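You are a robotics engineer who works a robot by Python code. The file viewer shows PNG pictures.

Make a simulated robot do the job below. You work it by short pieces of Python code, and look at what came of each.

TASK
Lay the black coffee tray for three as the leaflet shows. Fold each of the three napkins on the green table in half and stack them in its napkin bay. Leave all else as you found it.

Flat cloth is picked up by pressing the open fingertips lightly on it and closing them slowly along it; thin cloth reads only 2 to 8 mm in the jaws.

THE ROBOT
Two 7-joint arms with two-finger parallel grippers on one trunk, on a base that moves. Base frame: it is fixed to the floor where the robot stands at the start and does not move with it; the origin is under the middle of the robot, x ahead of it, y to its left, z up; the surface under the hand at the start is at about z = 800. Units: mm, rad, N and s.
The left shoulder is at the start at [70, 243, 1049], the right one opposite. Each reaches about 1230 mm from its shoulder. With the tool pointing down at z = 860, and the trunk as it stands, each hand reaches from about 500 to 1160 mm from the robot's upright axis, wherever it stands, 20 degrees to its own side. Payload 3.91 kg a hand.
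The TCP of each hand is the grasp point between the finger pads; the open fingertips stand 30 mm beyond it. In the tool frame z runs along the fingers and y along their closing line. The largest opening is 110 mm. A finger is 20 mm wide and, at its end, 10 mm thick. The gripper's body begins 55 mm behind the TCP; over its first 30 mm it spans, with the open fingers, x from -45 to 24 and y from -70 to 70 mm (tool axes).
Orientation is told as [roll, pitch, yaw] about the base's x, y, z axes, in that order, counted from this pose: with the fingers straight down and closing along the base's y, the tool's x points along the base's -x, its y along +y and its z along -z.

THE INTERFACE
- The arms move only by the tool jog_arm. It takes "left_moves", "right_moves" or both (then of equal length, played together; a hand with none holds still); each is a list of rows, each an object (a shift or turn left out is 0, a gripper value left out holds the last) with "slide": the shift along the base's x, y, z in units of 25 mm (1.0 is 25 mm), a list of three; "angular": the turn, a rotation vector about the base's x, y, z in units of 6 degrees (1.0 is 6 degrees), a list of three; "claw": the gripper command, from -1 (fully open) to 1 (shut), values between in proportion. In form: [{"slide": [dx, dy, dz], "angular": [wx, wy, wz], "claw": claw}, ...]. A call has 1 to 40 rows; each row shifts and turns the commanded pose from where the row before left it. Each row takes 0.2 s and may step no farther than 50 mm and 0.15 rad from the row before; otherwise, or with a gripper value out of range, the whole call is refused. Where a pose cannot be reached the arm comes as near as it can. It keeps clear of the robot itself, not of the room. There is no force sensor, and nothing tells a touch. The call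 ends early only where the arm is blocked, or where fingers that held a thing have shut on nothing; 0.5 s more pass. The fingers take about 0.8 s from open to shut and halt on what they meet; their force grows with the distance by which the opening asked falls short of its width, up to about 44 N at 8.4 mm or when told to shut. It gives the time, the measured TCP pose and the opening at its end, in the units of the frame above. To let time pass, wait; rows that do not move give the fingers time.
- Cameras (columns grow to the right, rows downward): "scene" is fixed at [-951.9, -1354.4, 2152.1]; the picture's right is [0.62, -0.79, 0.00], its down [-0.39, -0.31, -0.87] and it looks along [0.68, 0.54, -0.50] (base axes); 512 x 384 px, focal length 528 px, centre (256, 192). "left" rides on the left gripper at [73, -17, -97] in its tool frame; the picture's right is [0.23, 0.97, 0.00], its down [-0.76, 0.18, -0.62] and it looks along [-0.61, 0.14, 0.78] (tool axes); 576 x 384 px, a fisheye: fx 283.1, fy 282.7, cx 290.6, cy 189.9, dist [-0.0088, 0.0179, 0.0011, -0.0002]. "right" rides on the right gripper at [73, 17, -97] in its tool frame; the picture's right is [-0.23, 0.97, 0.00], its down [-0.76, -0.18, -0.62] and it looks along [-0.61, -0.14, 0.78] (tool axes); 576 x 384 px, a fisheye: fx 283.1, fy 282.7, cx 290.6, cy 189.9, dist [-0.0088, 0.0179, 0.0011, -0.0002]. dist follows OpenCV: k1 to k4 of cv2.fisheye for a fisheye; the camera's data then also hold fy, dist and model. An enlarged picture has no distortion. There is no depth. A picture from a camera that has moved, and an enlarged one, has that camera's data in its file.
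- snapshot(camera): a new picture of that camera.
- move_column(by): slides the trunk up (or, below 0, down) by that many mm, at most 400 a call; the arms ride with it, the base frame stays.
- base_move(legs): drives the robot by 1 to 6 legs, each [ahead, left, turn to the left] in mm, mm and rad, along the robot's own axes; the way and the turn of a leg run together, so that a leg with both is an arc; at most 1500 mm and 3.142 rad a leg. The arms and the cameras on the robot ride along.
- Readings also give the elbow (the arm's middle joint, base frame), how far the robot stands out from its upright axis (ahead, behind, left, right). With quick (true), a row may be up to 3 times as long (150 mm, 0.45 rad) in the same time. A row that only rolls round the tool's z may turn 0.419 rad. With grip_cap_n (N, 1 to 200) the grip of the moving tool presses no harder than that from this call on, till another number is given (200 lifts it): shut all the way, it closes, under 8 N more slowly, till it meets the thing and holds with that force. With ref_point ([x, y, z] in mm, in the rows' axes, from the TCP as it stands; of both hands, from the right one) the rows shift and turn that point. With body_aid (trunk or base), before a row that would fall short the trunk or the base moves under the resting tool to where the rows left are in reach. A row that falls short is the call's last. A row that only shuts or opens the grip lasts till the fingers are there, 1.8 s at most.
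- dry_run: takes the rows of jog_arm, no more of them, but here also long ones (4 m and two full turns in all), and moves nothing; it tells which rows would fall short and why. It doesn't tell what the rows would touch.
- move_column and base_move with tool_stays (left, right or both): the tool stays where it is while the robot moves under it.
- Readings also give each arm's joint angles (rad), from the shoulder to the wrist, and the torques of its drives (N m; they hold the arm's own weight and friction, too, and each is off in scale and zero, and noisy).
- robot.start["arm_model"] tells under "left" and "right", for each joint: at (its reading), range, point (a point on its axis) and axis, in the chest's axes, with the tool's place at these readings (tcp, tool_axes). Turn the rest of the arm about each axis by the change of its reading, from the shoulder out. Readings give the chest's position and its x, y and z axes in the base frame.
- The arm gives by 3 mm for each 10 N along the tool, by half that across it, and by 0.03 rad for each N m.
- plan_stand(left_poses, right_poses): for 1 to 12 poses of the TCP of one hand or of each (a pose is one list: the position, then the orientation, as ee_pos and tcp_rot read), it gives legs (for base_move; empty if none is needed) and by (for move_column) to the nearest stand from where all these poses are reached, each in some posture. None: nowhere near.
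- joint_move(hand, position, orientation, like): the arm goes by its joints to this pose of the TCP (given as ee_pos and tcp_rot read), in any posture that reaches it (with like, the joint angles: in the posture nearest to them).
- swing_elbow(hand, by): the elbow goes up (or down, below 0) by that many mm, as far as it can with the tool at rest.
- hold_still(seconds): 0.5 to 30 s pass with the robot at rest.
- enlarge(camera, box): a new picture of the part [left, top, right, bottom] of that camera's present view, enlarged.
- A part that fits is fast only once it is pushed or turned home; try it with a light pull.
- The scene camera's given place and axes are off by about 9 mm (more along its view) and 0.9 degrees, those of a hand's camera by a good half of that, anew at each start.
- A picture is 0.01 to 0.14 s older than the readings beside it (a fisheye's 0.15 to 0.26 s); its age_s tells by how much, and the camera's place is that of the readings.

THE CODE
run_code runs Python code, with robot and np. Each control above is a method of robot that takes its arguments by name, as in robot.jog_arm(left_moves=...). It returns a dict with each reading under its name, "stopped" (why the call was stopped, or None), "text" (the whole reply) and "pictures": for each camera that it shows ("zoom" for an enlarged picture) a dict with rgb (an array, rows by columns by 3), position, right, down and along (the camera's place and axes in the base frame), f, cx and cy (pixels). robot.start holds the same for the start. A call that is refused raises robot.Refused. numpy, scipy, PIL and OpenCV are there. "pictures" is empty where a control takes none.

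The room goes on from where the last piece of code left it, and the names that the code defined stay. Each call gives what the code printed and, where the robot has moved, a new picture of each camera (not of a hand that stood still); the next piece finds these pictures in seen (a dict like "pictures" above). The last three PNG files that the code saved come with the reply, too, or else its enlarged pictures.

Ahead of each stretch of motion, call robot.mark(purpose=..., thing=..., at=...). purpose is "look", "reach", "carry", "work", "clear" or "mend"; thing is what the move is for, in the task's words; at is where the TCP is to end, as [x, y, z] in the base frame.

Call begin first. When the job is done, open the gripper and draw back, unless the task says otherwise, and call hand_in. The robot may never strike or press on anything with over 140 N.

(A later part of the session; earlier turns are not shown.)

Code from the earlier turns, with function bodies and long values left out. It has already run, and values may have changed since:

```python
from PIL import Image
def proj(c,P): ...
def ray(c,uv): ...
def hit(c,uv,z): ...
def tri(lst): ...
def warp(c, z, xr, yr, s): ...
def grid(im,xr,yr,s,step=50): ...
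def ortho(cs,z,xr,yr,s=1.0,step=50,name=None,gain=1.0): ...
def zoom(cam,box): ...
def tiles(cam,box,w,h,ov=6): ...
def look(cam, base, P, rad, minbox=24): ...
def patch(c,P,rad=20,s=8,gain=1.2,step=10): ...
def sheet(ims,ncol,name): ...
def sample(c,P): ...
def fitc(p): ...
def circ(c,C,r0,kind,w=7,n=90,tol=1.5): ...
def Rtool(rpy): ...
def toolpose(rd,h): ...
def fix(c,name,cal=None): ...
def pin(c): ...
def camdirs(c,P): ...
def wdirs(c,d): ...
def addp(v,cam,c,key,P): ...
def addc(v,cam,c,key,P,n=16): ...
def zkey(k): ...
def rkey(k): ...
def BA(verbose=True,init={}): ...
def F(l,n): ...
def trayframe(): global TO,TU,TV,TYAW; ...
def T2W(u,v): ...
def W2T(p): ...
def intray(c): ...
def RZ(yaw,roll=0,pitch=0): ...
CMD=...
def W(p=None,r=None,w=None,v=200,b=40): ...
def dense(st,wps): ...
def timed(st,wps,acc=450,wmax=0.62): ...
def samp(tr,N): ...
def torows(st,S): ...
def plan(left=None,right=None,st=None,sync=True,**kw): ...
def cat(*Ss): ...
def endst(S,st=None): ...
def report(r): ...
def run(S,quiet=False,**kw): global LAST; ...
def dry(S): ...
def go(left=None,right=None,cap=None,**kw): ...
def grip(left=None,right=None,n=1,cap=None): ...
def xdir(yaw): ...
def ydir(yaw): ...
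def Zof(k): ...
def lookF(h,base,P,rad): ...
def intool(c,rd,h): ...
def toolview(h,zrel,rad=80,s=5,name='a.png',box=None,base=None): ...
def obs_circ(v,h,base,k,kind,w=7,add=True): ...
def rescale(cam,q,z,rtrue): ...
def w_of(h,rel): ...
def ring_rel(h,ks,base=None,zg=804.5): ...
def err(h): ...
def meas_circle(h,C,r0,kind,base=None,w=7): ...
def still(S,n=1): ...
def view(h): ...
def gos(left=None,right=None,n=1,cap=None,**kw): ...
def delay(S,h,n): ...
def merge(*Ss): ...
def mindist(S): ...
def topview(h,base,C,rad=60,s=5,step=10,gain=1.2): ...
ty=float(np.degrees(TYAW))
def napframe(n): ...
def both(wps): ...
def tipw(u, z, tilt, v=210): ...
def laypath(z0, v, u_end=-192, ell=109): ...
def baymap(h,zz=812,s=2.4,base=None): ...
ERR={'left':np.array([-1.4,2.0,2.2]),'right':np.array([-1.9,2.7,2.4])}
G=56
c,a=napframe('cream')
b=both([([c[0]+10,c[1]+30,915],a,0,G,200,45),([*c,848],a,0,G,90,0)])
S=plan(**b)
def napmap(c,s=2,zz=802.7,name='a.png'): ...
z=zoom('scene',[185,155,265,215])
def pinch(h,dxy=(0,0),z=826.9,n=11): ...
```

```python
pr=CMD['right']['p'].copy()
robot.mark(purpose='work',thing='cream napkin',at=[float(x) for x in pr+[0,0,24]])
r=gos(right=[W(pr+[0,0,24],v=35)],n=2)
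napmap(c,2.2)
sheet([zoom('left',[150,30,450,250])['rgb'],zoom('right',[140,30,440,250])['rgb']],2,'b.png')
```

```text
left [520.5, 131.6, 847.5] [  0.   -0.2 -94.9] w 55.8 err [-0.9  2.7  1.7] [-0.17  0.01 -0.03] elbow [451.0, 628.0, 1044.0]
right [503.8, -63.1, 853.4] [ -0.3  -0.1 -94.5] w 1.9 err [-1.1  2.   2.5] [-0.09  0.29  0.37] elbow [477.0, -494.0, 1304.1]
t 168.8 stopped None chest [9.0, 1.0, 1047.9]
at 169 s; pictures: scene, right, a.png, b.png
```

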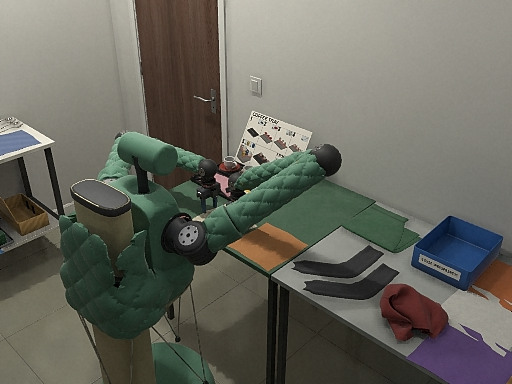

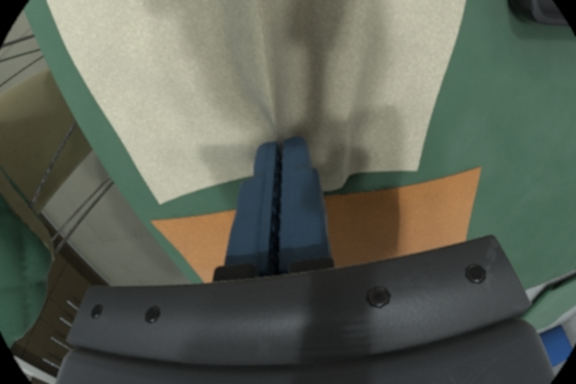

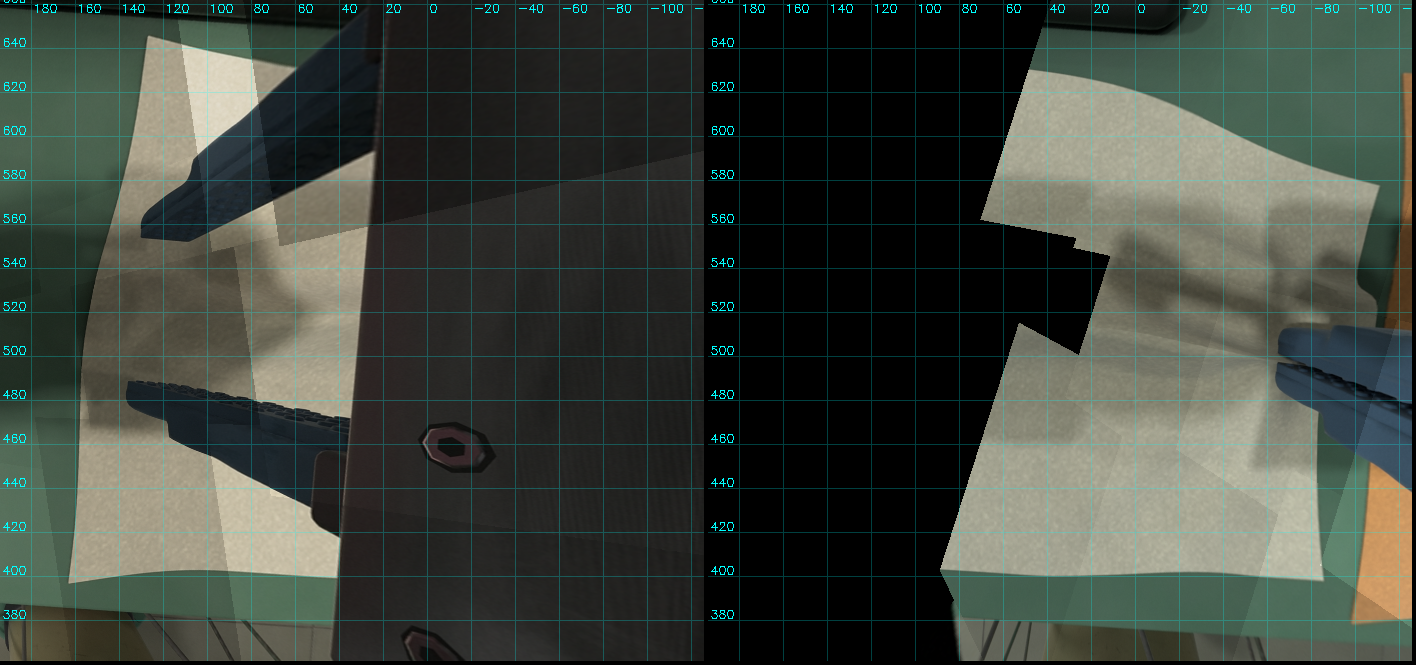

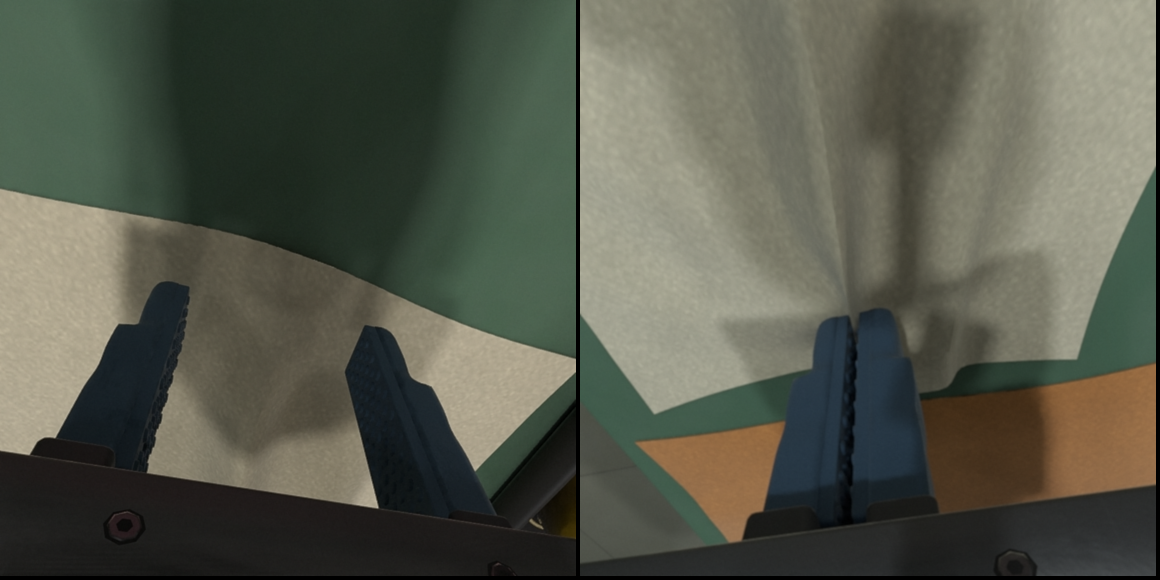

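```python
pr=CMD['right']['p'].copy();pl=CMD['left']['p'].copy()
robot.mark(purpose='work',thing='cream napkin',at=[float(x) for x in pr+[0,4,20]])
r=gos(right=[W(pr+[0,4,20],v=35)],left=[W(pl+[-2,-5,2],v=35)],n=2)
napmap(c,2.2)
z=zoom('scene',[185,190,233,226]);Image.fromarray(z['rgb']).resize((1024,768),Image.LANCZOS).save('c.png')
```

```text
left [518.5, 126.7, 849.4] [  0.   -0.2 -94.9] w 55.8 err [-0.9  2.8  1.6] [-0.17  0.01 -0.03] elbow [455.0, 624.0, 1045.0]
right [503.4, -59.2, 873.6] [ -0.3  -0.1 -94.5] w 1.9 err [-1.5  1.9  2.7] [-0.09  0.29  0.37] elbow [470.0, -496.0, 1312.0]
t 170.1 stopped None chest [8.9, 0.9, 1047.9]
at 170 s; pictures: scene, right, left, a.png, c.png
```

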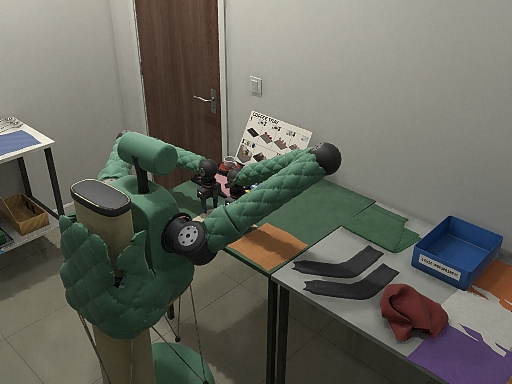

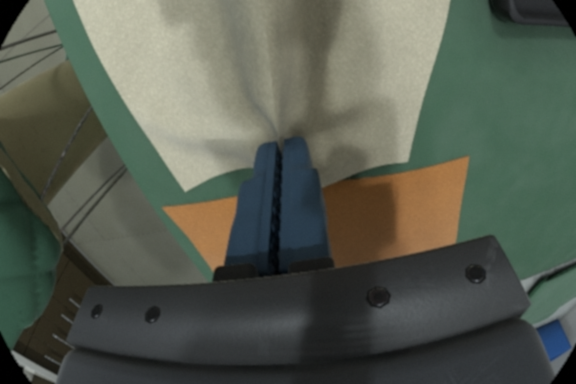

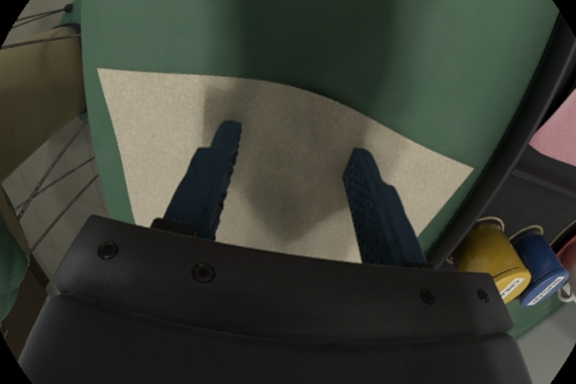

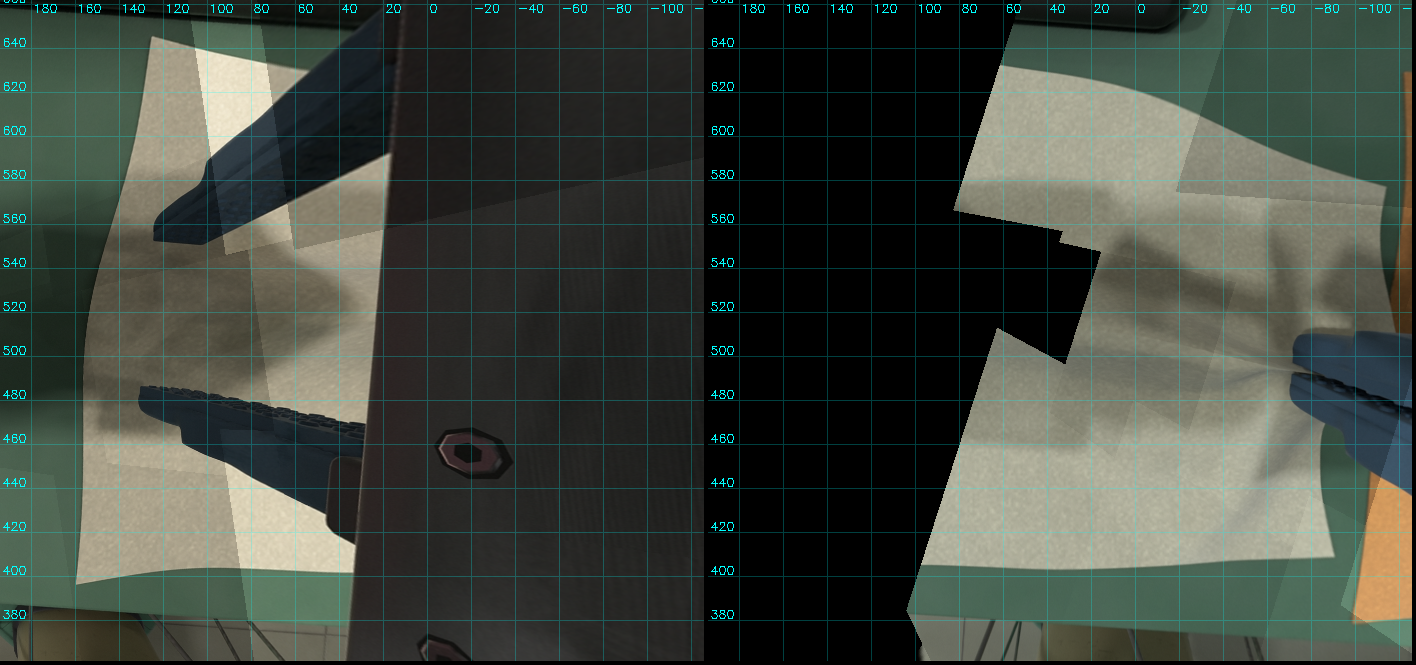

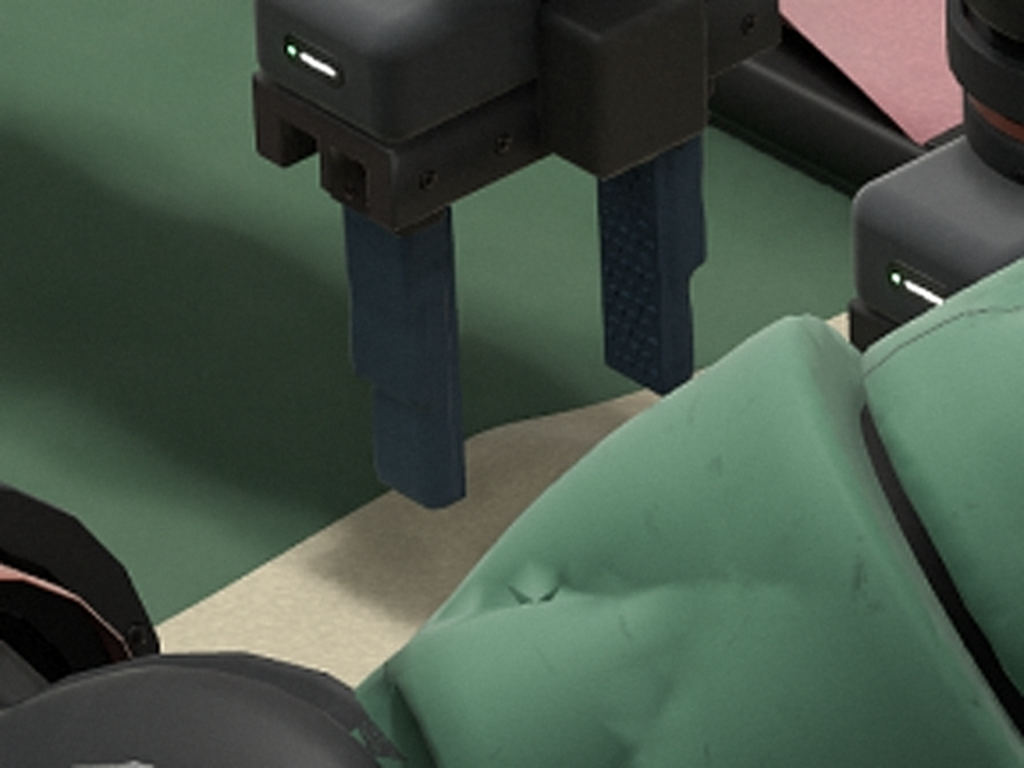

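```python
robot.mark(purpose='work',thing='cream napkin',at=[float(x) for x in [*CMD['left']['p'][:2],829]])
r=pinch('left',(-0.5,-1.5),z=827.4)
sheet([zoom('left',[150,30,450,250])['rgb'],zoom('right',[140,30,440,250])['rgb']],2,'b.png')
napmap(c,2.2)
```

```text
left [518.6, 124.4, 831.1] [  0.2  -0.1 -95. ] w 5.8 err [-0.3  2.   3.7] [-0.13 -0.22 -0.14] elbow [457.0, 622.0, 1034.0]
right [503.4, -59.4, 873.4] [ -0.3  -0.1 -94.5] w 1.9 err [-1.5  1.7  2.5] [-0.09  0.29  0.37] elbow [470.0, -496.0, 1312.0]
t 180.3 stopped None chest [8.9, 0.8, 1047.9]
at 180 s; pictures: scene, left, b.png, a.png
```

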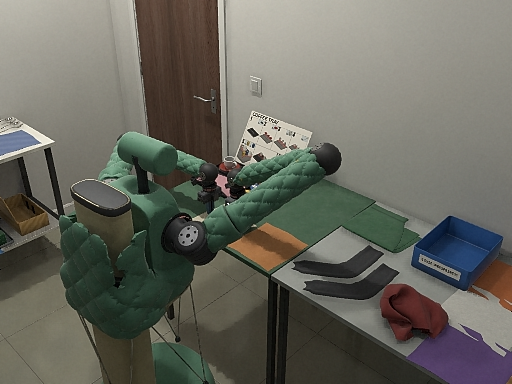

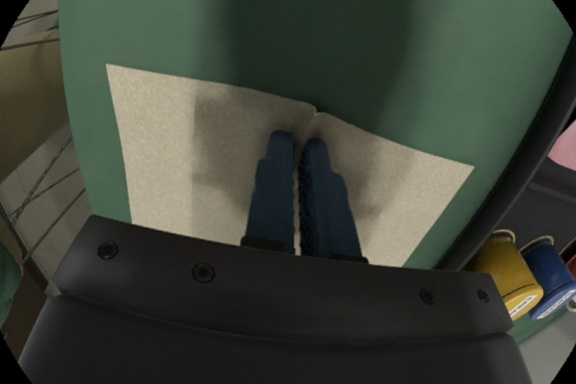

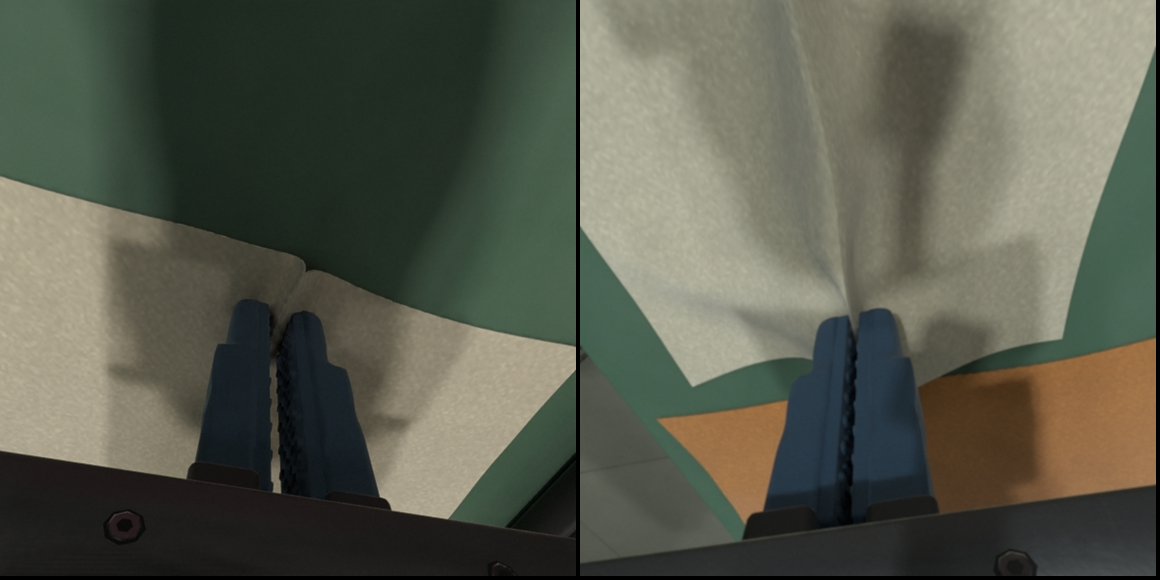

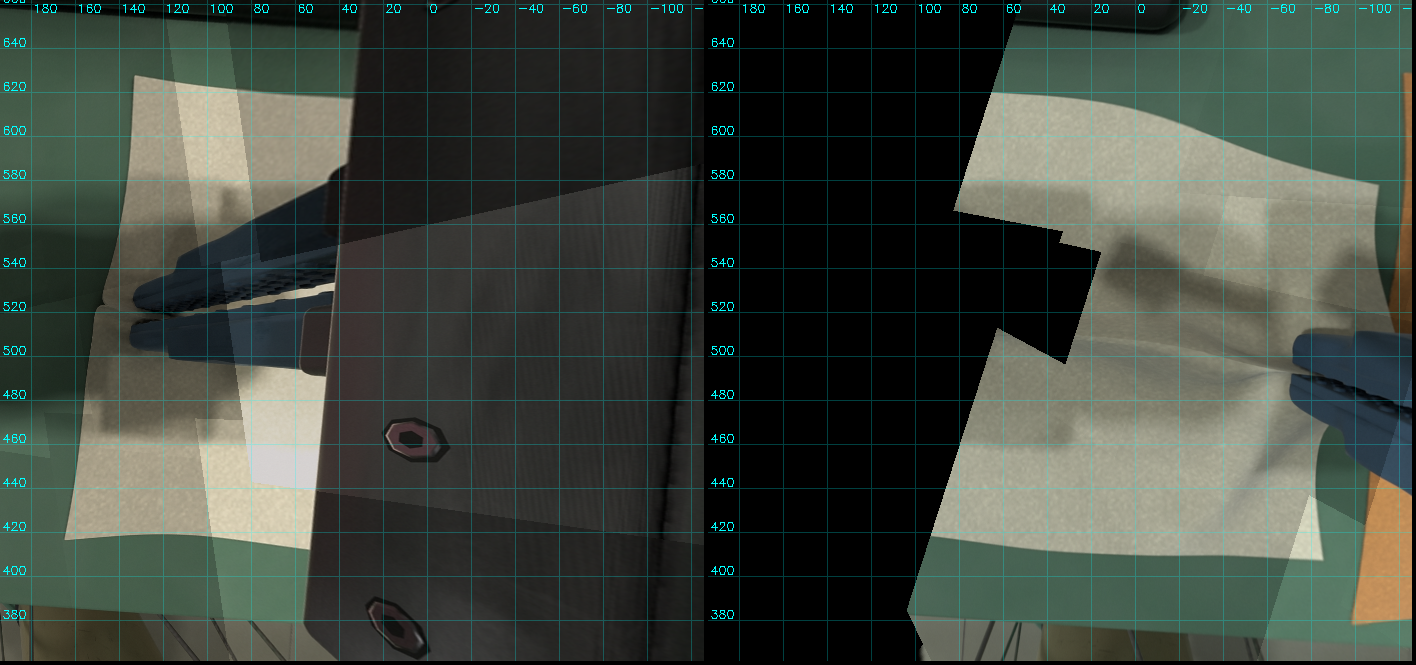

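```python
z=zoom('left',[275,95,345,165]);Image.fromarray(np.clip(255*(z['rgb']/255.)**0.8,0,255).astype(np.uint8)).resize((900,900),Image.LANCZOS).save('a.png')
z=zoom('scene',[195,195,227,219]);Image.fromarray(z['rgb']).resize((1024,768),Image.LANCZOS).save('c.png')
```

```text
at 180 s; pictures: a.png, c.png
```

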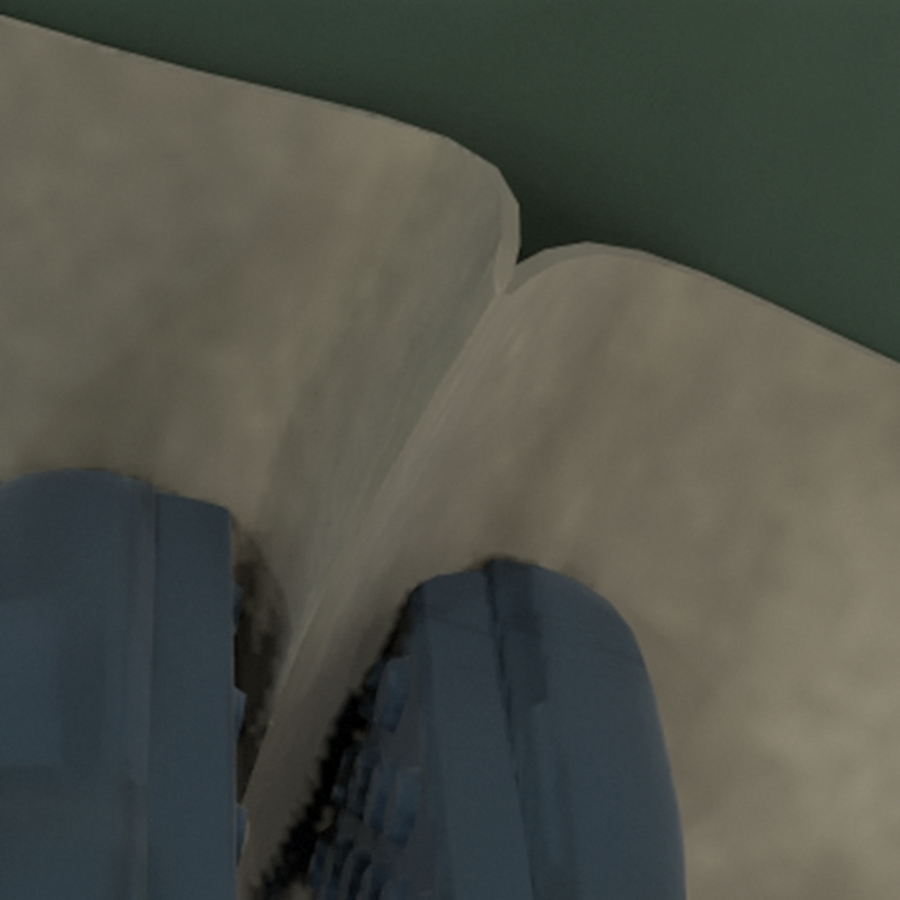

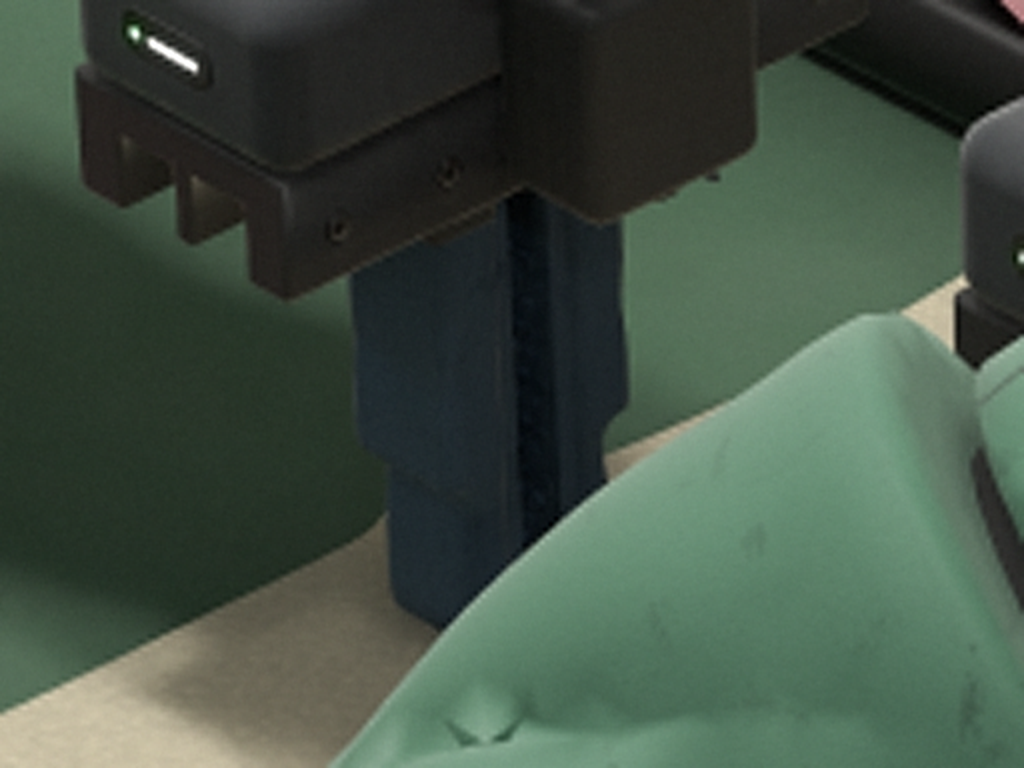

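```python
pl=CMD['left']['p'].copy();pl[2]=CMD['right']['p'][2]+0.8;pl[1]+=4
robot.mark(purpose='work',thing='cream napkin',at=[float(x) for x in pl])
r=gos(left=[W(pl,v=45)],n=1)
sheet([zoom('left',[150,30,450,250])['rgb'],zoom('right',[140,30,440,250])['rgb']],2,'b.png')
```

```text
left [517.9, 129.1, 873.1] [  0.1  -0.2 -95.1] w 1.8 err [-1.   2.7  1.4] [-0.18 -0.1  -0.26] elbow [453.0, 626.0, 1057.0]
right [503.2, -59.2, 873.2] [ -0.3  -0.1 -94.5] w 1.9 err [-1.7  1.9  2.3] [-0.09  0.29  0.37] elbow [471.0, -496.0, 1313.0]
t 181.9 stopped None chest [8.8, 1.0, 1050.3]
at 182 s; pictures: scene, left, b.png
```

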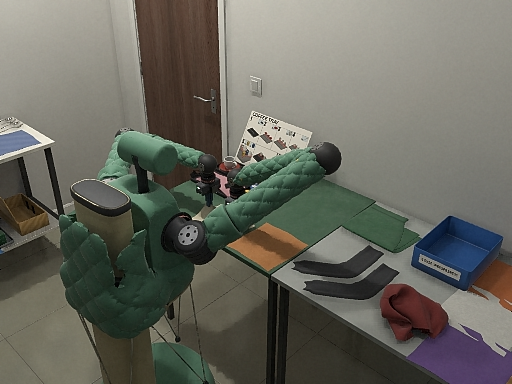

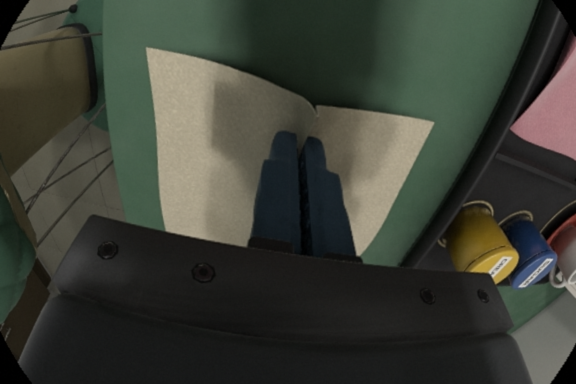

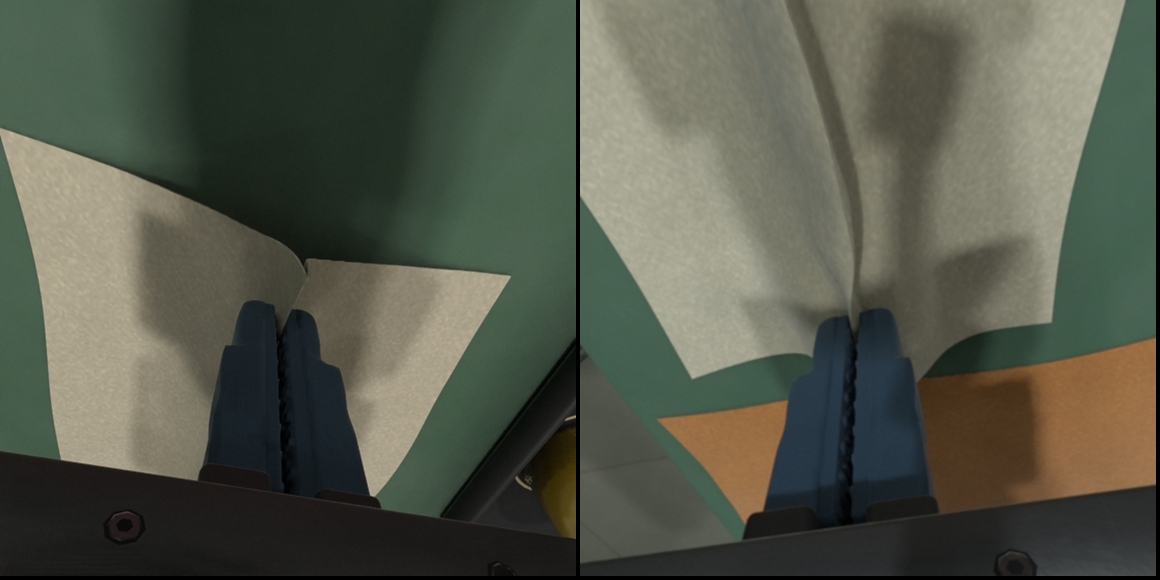

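```python
ml=CMD['left']['p']+ERR['left'];mr=CMD['right']['p']+ERR['right'];HALF=np.linalg.norm((ml-mr)[:2])/2;print(HALF)
c=(ml+mr)[:2]/2
b=both([([*c,988],-4.6,0,0,100,35),([560,268,988],ty,0,0,170,80),(tipw(-95,955,0,210),ty,0,0,130,0)])
S=plan(**b,acc=250);dry(S)
robot.mark(purpose='carry',thing='cream napkin',at=[float(x) for x in b['right'][-1]['p']])
r=run(still(S,3))
def hangview(u):
    zs=zoom('scene',[200,140,264,188]);zl=zoom('left',[245,25,365,175]);zr=zoom('right',[190,0,340,160])
    sheet([zl['rgb'],zr['rgb']],2,'a.png')
    zt=intray(fix(zs,'scene'))
    vs=np.arange(360,60,-1/3);zz=np.arange(990,800,-1/3);Zg,Vg=np.meshgrid(zz,vs,indexing='ij')
    im=np.clip(sample(zt,np.stack([np.full_like(Zg,u),Vg,Zg],-1)),0,255).astype(np.uint8)
    Image.fromarray(grid(im,(800,990),(60,360),3,20)).save('b.png')
hangview(-95)
```

```text
93.68369978522286
23 rows: every row is in reach
left [807.9, 368.0, 983.9] [ -0.1   0.  -94.2] w 1.9 err [-1.   2.8  1.1] [ 0.01  0.11 -0.33] elbow [407.9, 665.0, 1087.0]
right [795.0, 179.7, 984.7] [ -0.3  -0.1 -93.5] w 1.9 err [-1.8  2.1  2.1] [-0.1   0.29  0.36] elbow [557.0, -259.0, 1286.0]
t 187.1 stopped None chest [11.1, 4.1, 1047.8]
at 187 s; pictures: scene, right, left, a.png, b.png
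```

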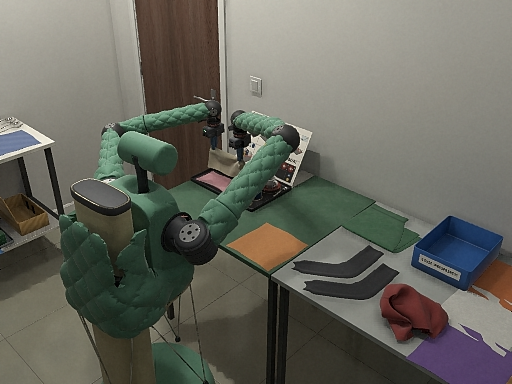

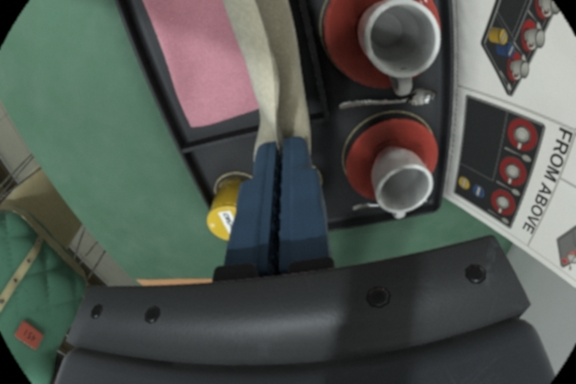

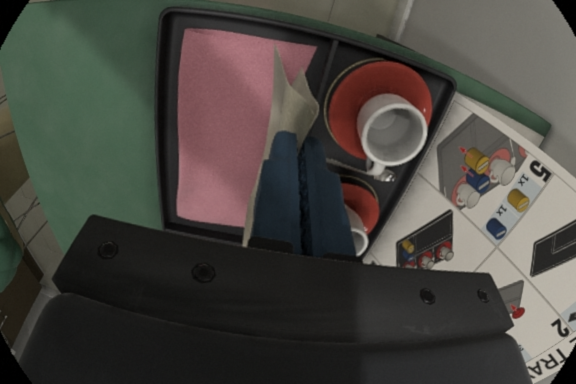

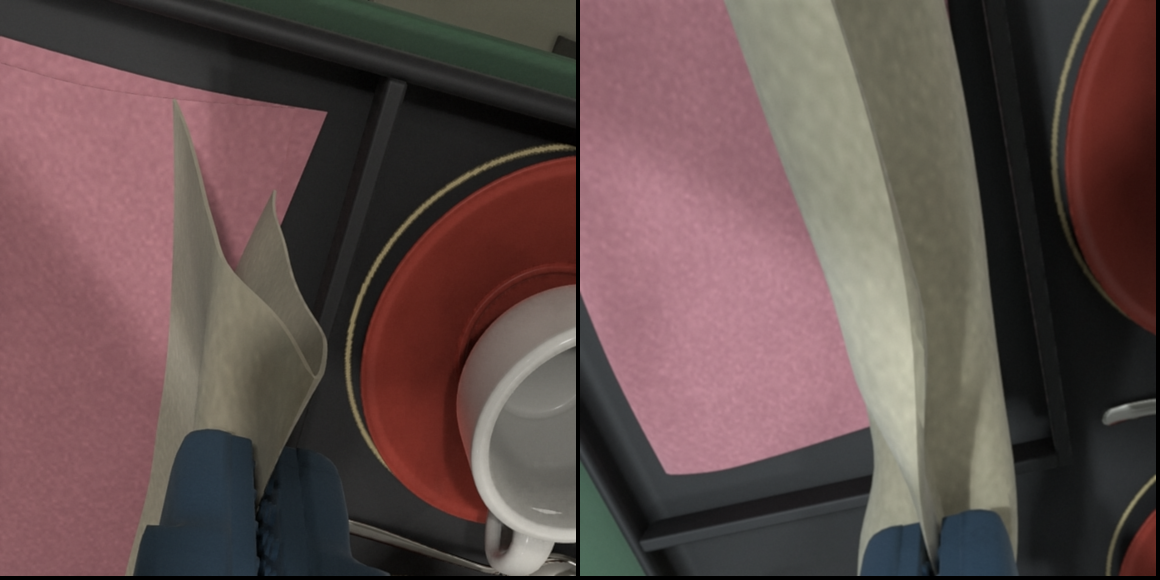

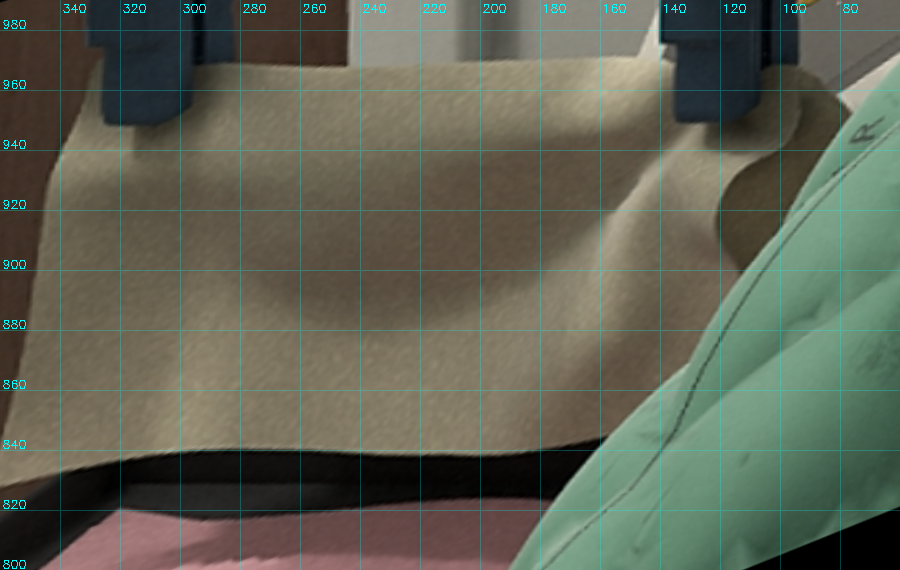

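```python
zl=intray(fix(zoom('left',[245,25,365,175]),'left'))
zs0=zoom('scene',[196,140,260,188]);zs=intray(fix(zs0,'scene'))
for uv in ((175,102),(275,190),(325,365)):
    print([hit(zl,np.array(uv,float),z).round(1) for z in (840,850,968)])
d=np.array([-95,361,827.])-zs['position']
for u in (-95,-105,-115,-125): print((zs['position']+d*(u-zs['position'][0])/d[0]).round(1))
Image.fromarray(zs0['rgb']).resize((1024,768),Image.LANCZOS).save('c.png')
sheet([baymap('left',843),baymap('right',843)],2,'a.png')
```

```text
[array([-120.3,  337.1,  840. ]), array([-120. ,  338.7,  850. ]), array([-117.6,  357.3,  968. ])]
[array([-93.1, 324.1, 840. ]), array([-94.1, 326.2, 850. ]), array([-105. ,  351.2,  968. ])]
[array([-68.7, 284.5, 840. ]), array([-70.7, 288.2, 850. ]), array([-93.5, 332.7, 968. ])]
[-95. 361. 827.]
[-105.   349.5  835.1]
[-115.   337.9  843.1]
[-125.   326.4  851.2]
at 187 s; pictures: c.png, a.png
```

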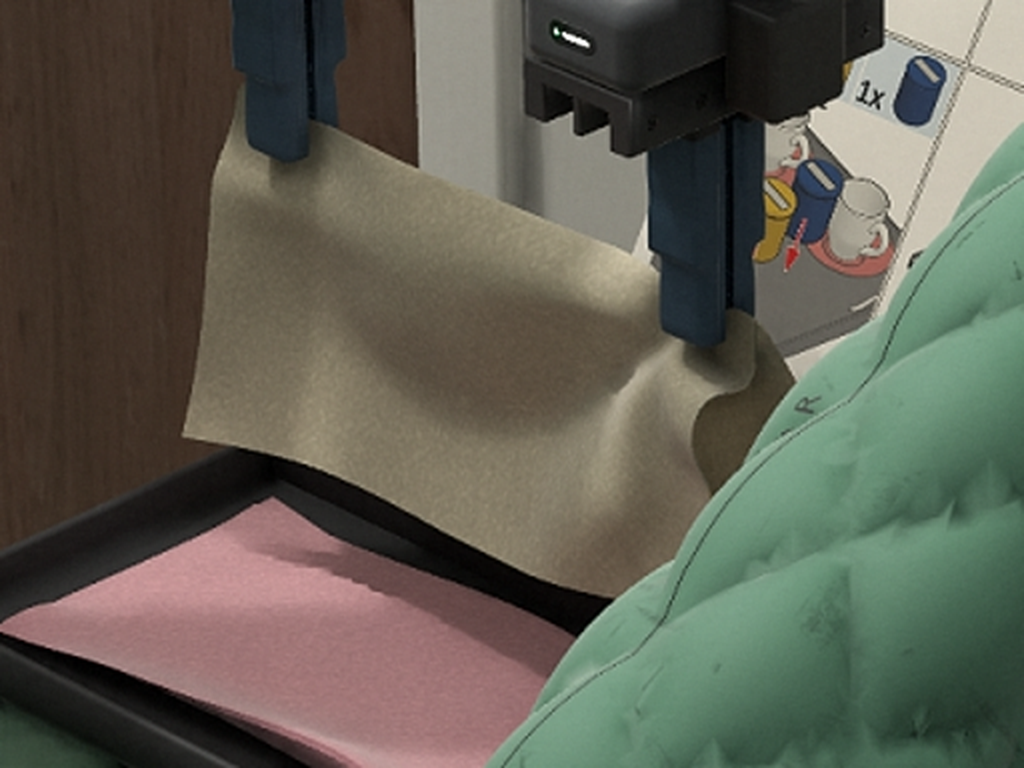

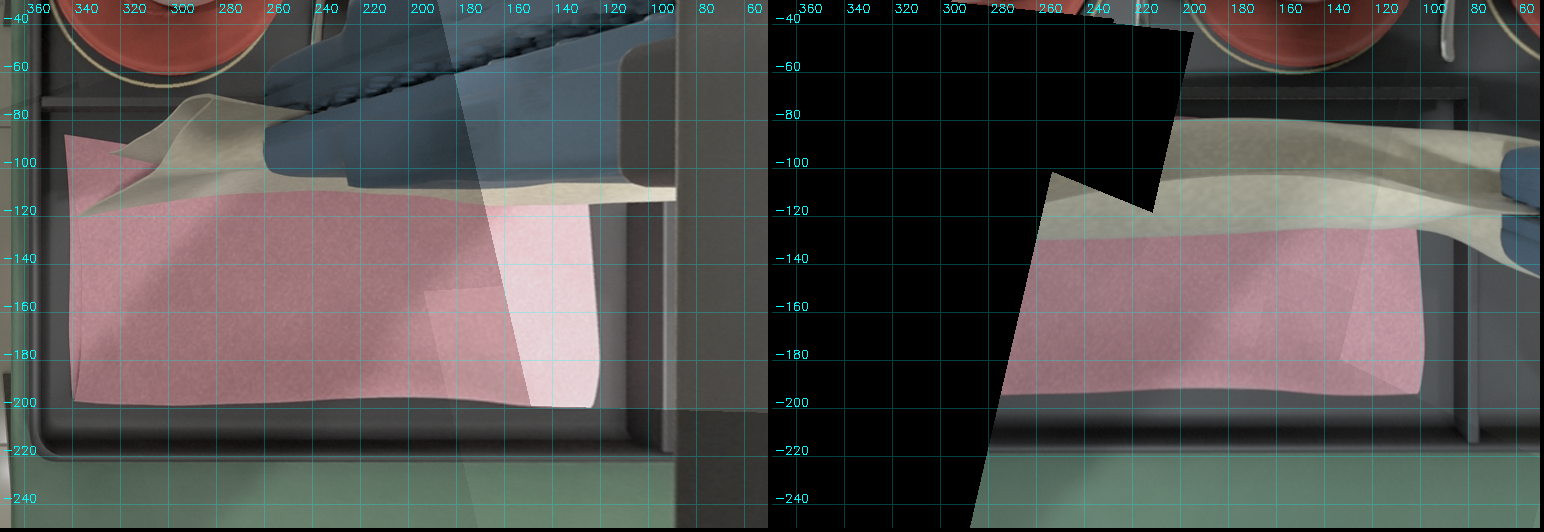

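```python
HALF+=1.0
b=both([(tipw(-57,940,0,211),ty,0,0,70,6),(tipw(-68,923,0,211),ty,0,0,50,8)]+laypath(812,211,-195,107))
robot.mark(purpose='carry',thing='cream napkin',at=[float(x) for x in b['right'][-1]['p']])
S=plan(**b,acc=250);dry(S)
r=run(still(S,2))
sheet([baymap('left',815),baymap('right',815)],2,'a.png')
sheet([zoom('left',[280,60,460,220])['rgb'],zoom('right',[220,0,440,200])['rgb']],2,'b.png')
```

```text
21 rows: every row is in reach
left [693.1, 377.4, 847.8] [ 30.1  -0.1 -93.9] w 1.9 err [-1.2  2.4  1. ] [-0.12 -0.07 -0.05] elbow [255.0, 752.0, 1030.0]
right [680.0, 187.2, 848.5] [ 30.   -0.3 -93.7] w 1.9 err [-2.   1.9  1.9] [-0.29 -0.    0.18] elbow [519.0, -184.0, 1348.0]
t 192.0 stopped None chest [8.7, 5.1, 1049.0]
at 192 s; pictures: scene, right, left, a.png, b.png
```

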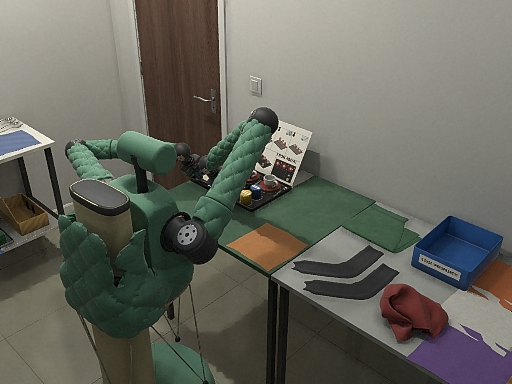

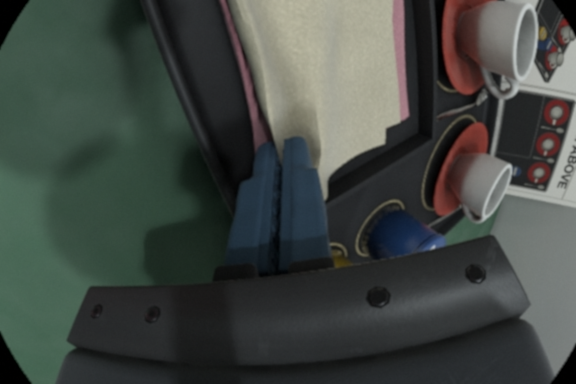

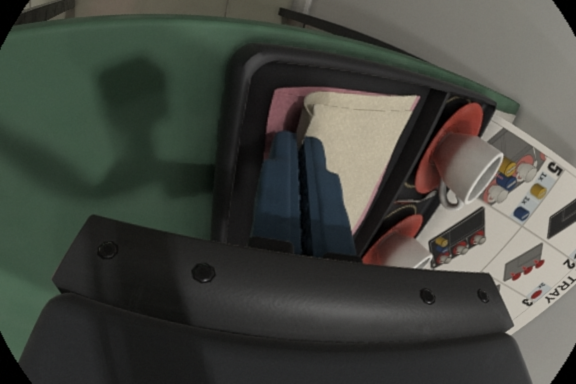

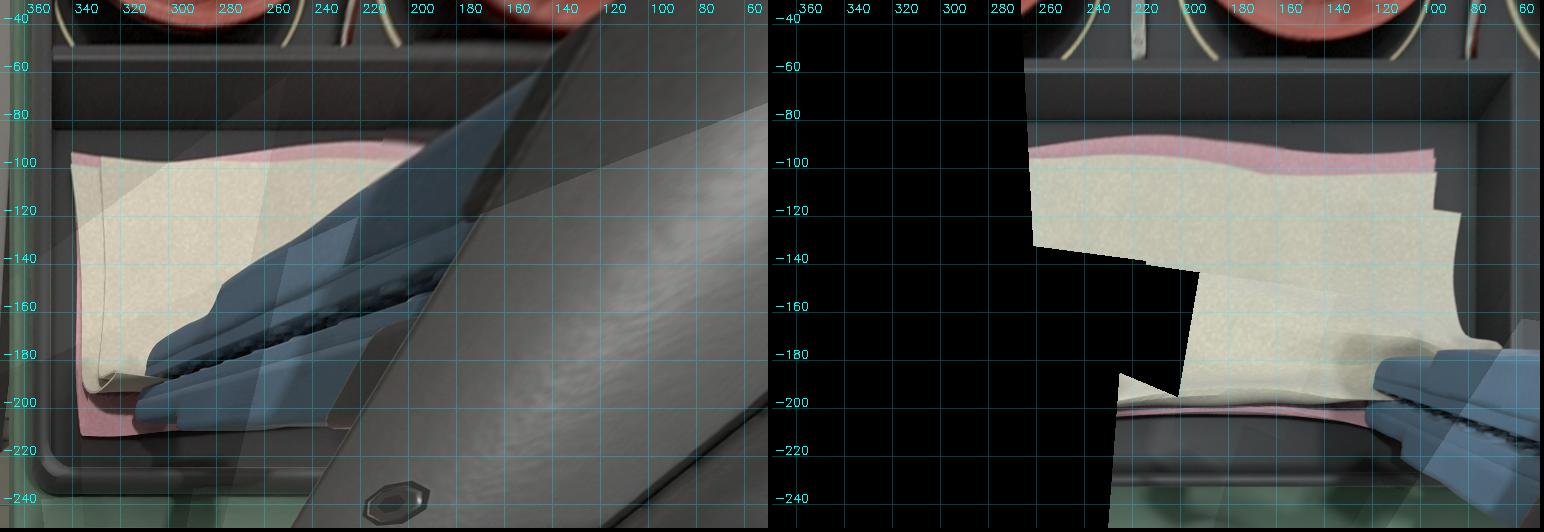

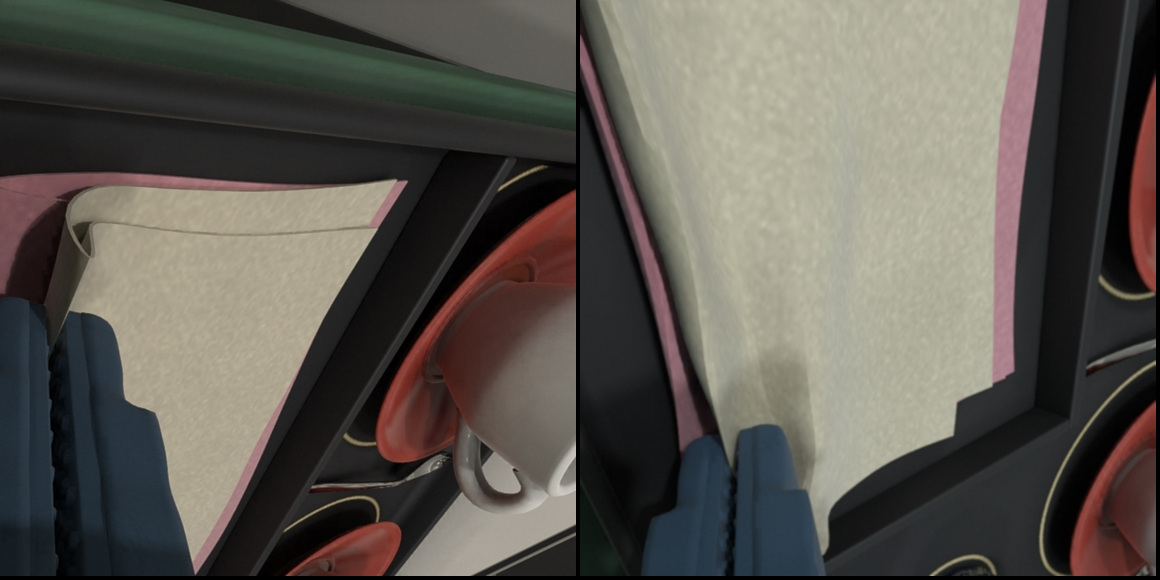

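```python
z=zoom('right',[295,95,420,205]);Image.fromarray(np.clip(255*(z['rgb']/255.)**1.3*1.15,0,255).astype(np.uint8)).resize((1000,1000),Image.LANCZOS).save('a.png')
z=zoom('scene',[205,168,265,213]);Image.fromarray(z['rgb']).resize((1024,768),Image.LANCZOS).save('c.png')
```

```text
at 192 s; pictures: a.png, c.png
```

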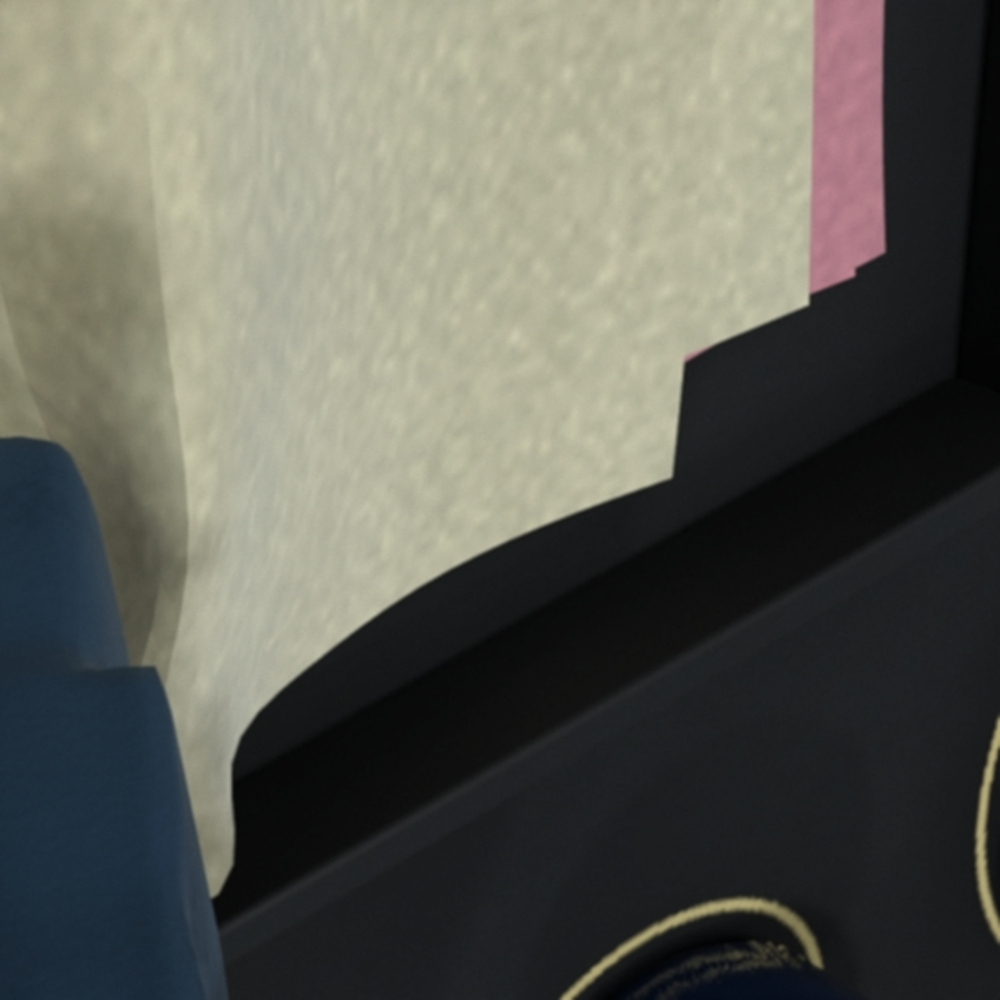

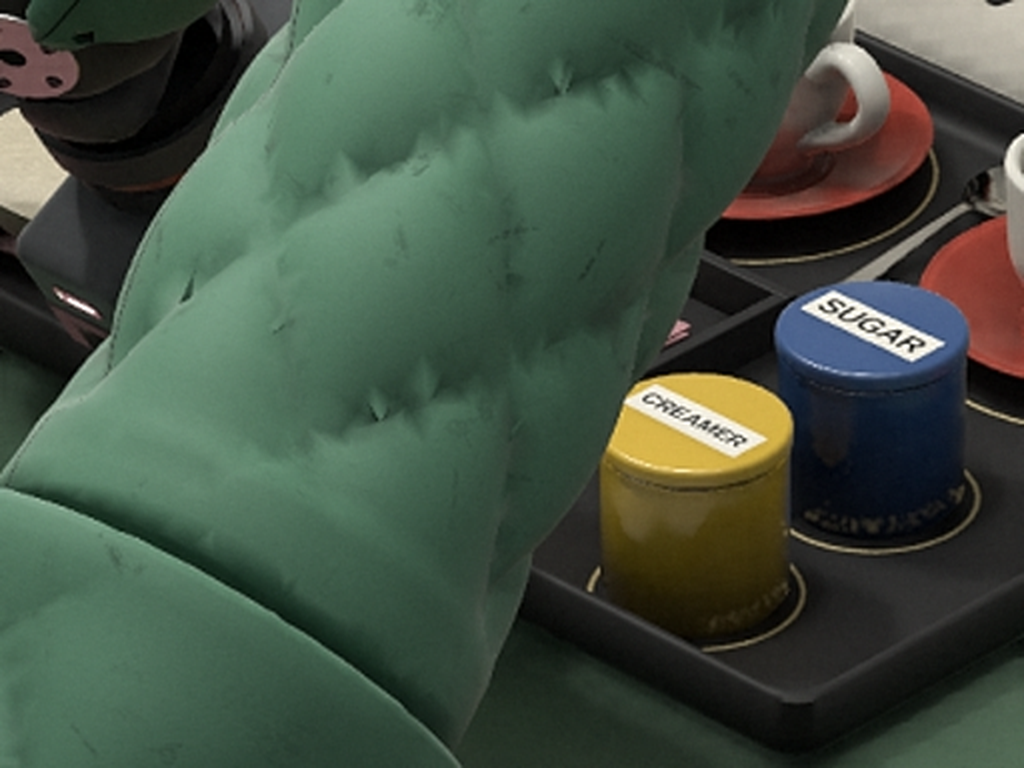

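```python
b=both([(tipw(-200,827,30,211),ty,30,16,40,0),(tipw(-224,860,30,211),ty,30,18,60,20),(tipw(-262,900,12,211),ty,12,40,130,0)])
robot.mark(purpose='clear',thing='cream napkin',at=[float(x) for x in b['right'][-1]['p']])
r=grip(left=14,right=14)
r=run(still(plan(**b),2))
sheet([baymap('left',814),baymap('right',814)],2,'a.png')
sheet([zoom('left',[270,50,470,260])['rgb'],zoom('right',[310,0,470,140])['rgb']],2,'b.png')
z=zoom('scene',[188,160,252,208]);Image.fromarray(z['rgb']).resize((1024,768),Image.LANCZOS).save('c.png')
```

```text
left [693.2, 377.8, 848.1] [ 30.   -0.2 -93.9] w 13.9 err [-1.1  2.8  1.3] [-0.17 -0.01 -0.05] elbow [255.0, 752.0, 1030.0]
right [680.2, 187.6, 849.0] [ 29.9  -0.3 -93.7] w 13.9 err [-1.8  2.3  2.4] [-0.28  0.11  0.18] elbow [519.0, -184.0, 1348.0]
t 192.6 stopped None chest [8.7, 5.1, 1049.0]
left [634.9, 381.3, 928.7] [ 12.1  -0.3 -94. ] w 40.9 err [-1.3  2.4  1.6] [-0.29 -0.07 -0.16] elbow [256.0, 751.0, 1059.0]
right [622.9, 191.1, 929.8] [ 11.6  -0.1 -93.7] w 40.9 err [-1.   1.8  2.9] [-0.09  0.43  0.18] elbow [516.0, -249.0, 1357.0]
t 195.1 stopped None chest [8.7, 4.6, 1048.0]
at 195 s; pictures: scene, right, left, a.png, b.png, c.png
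```

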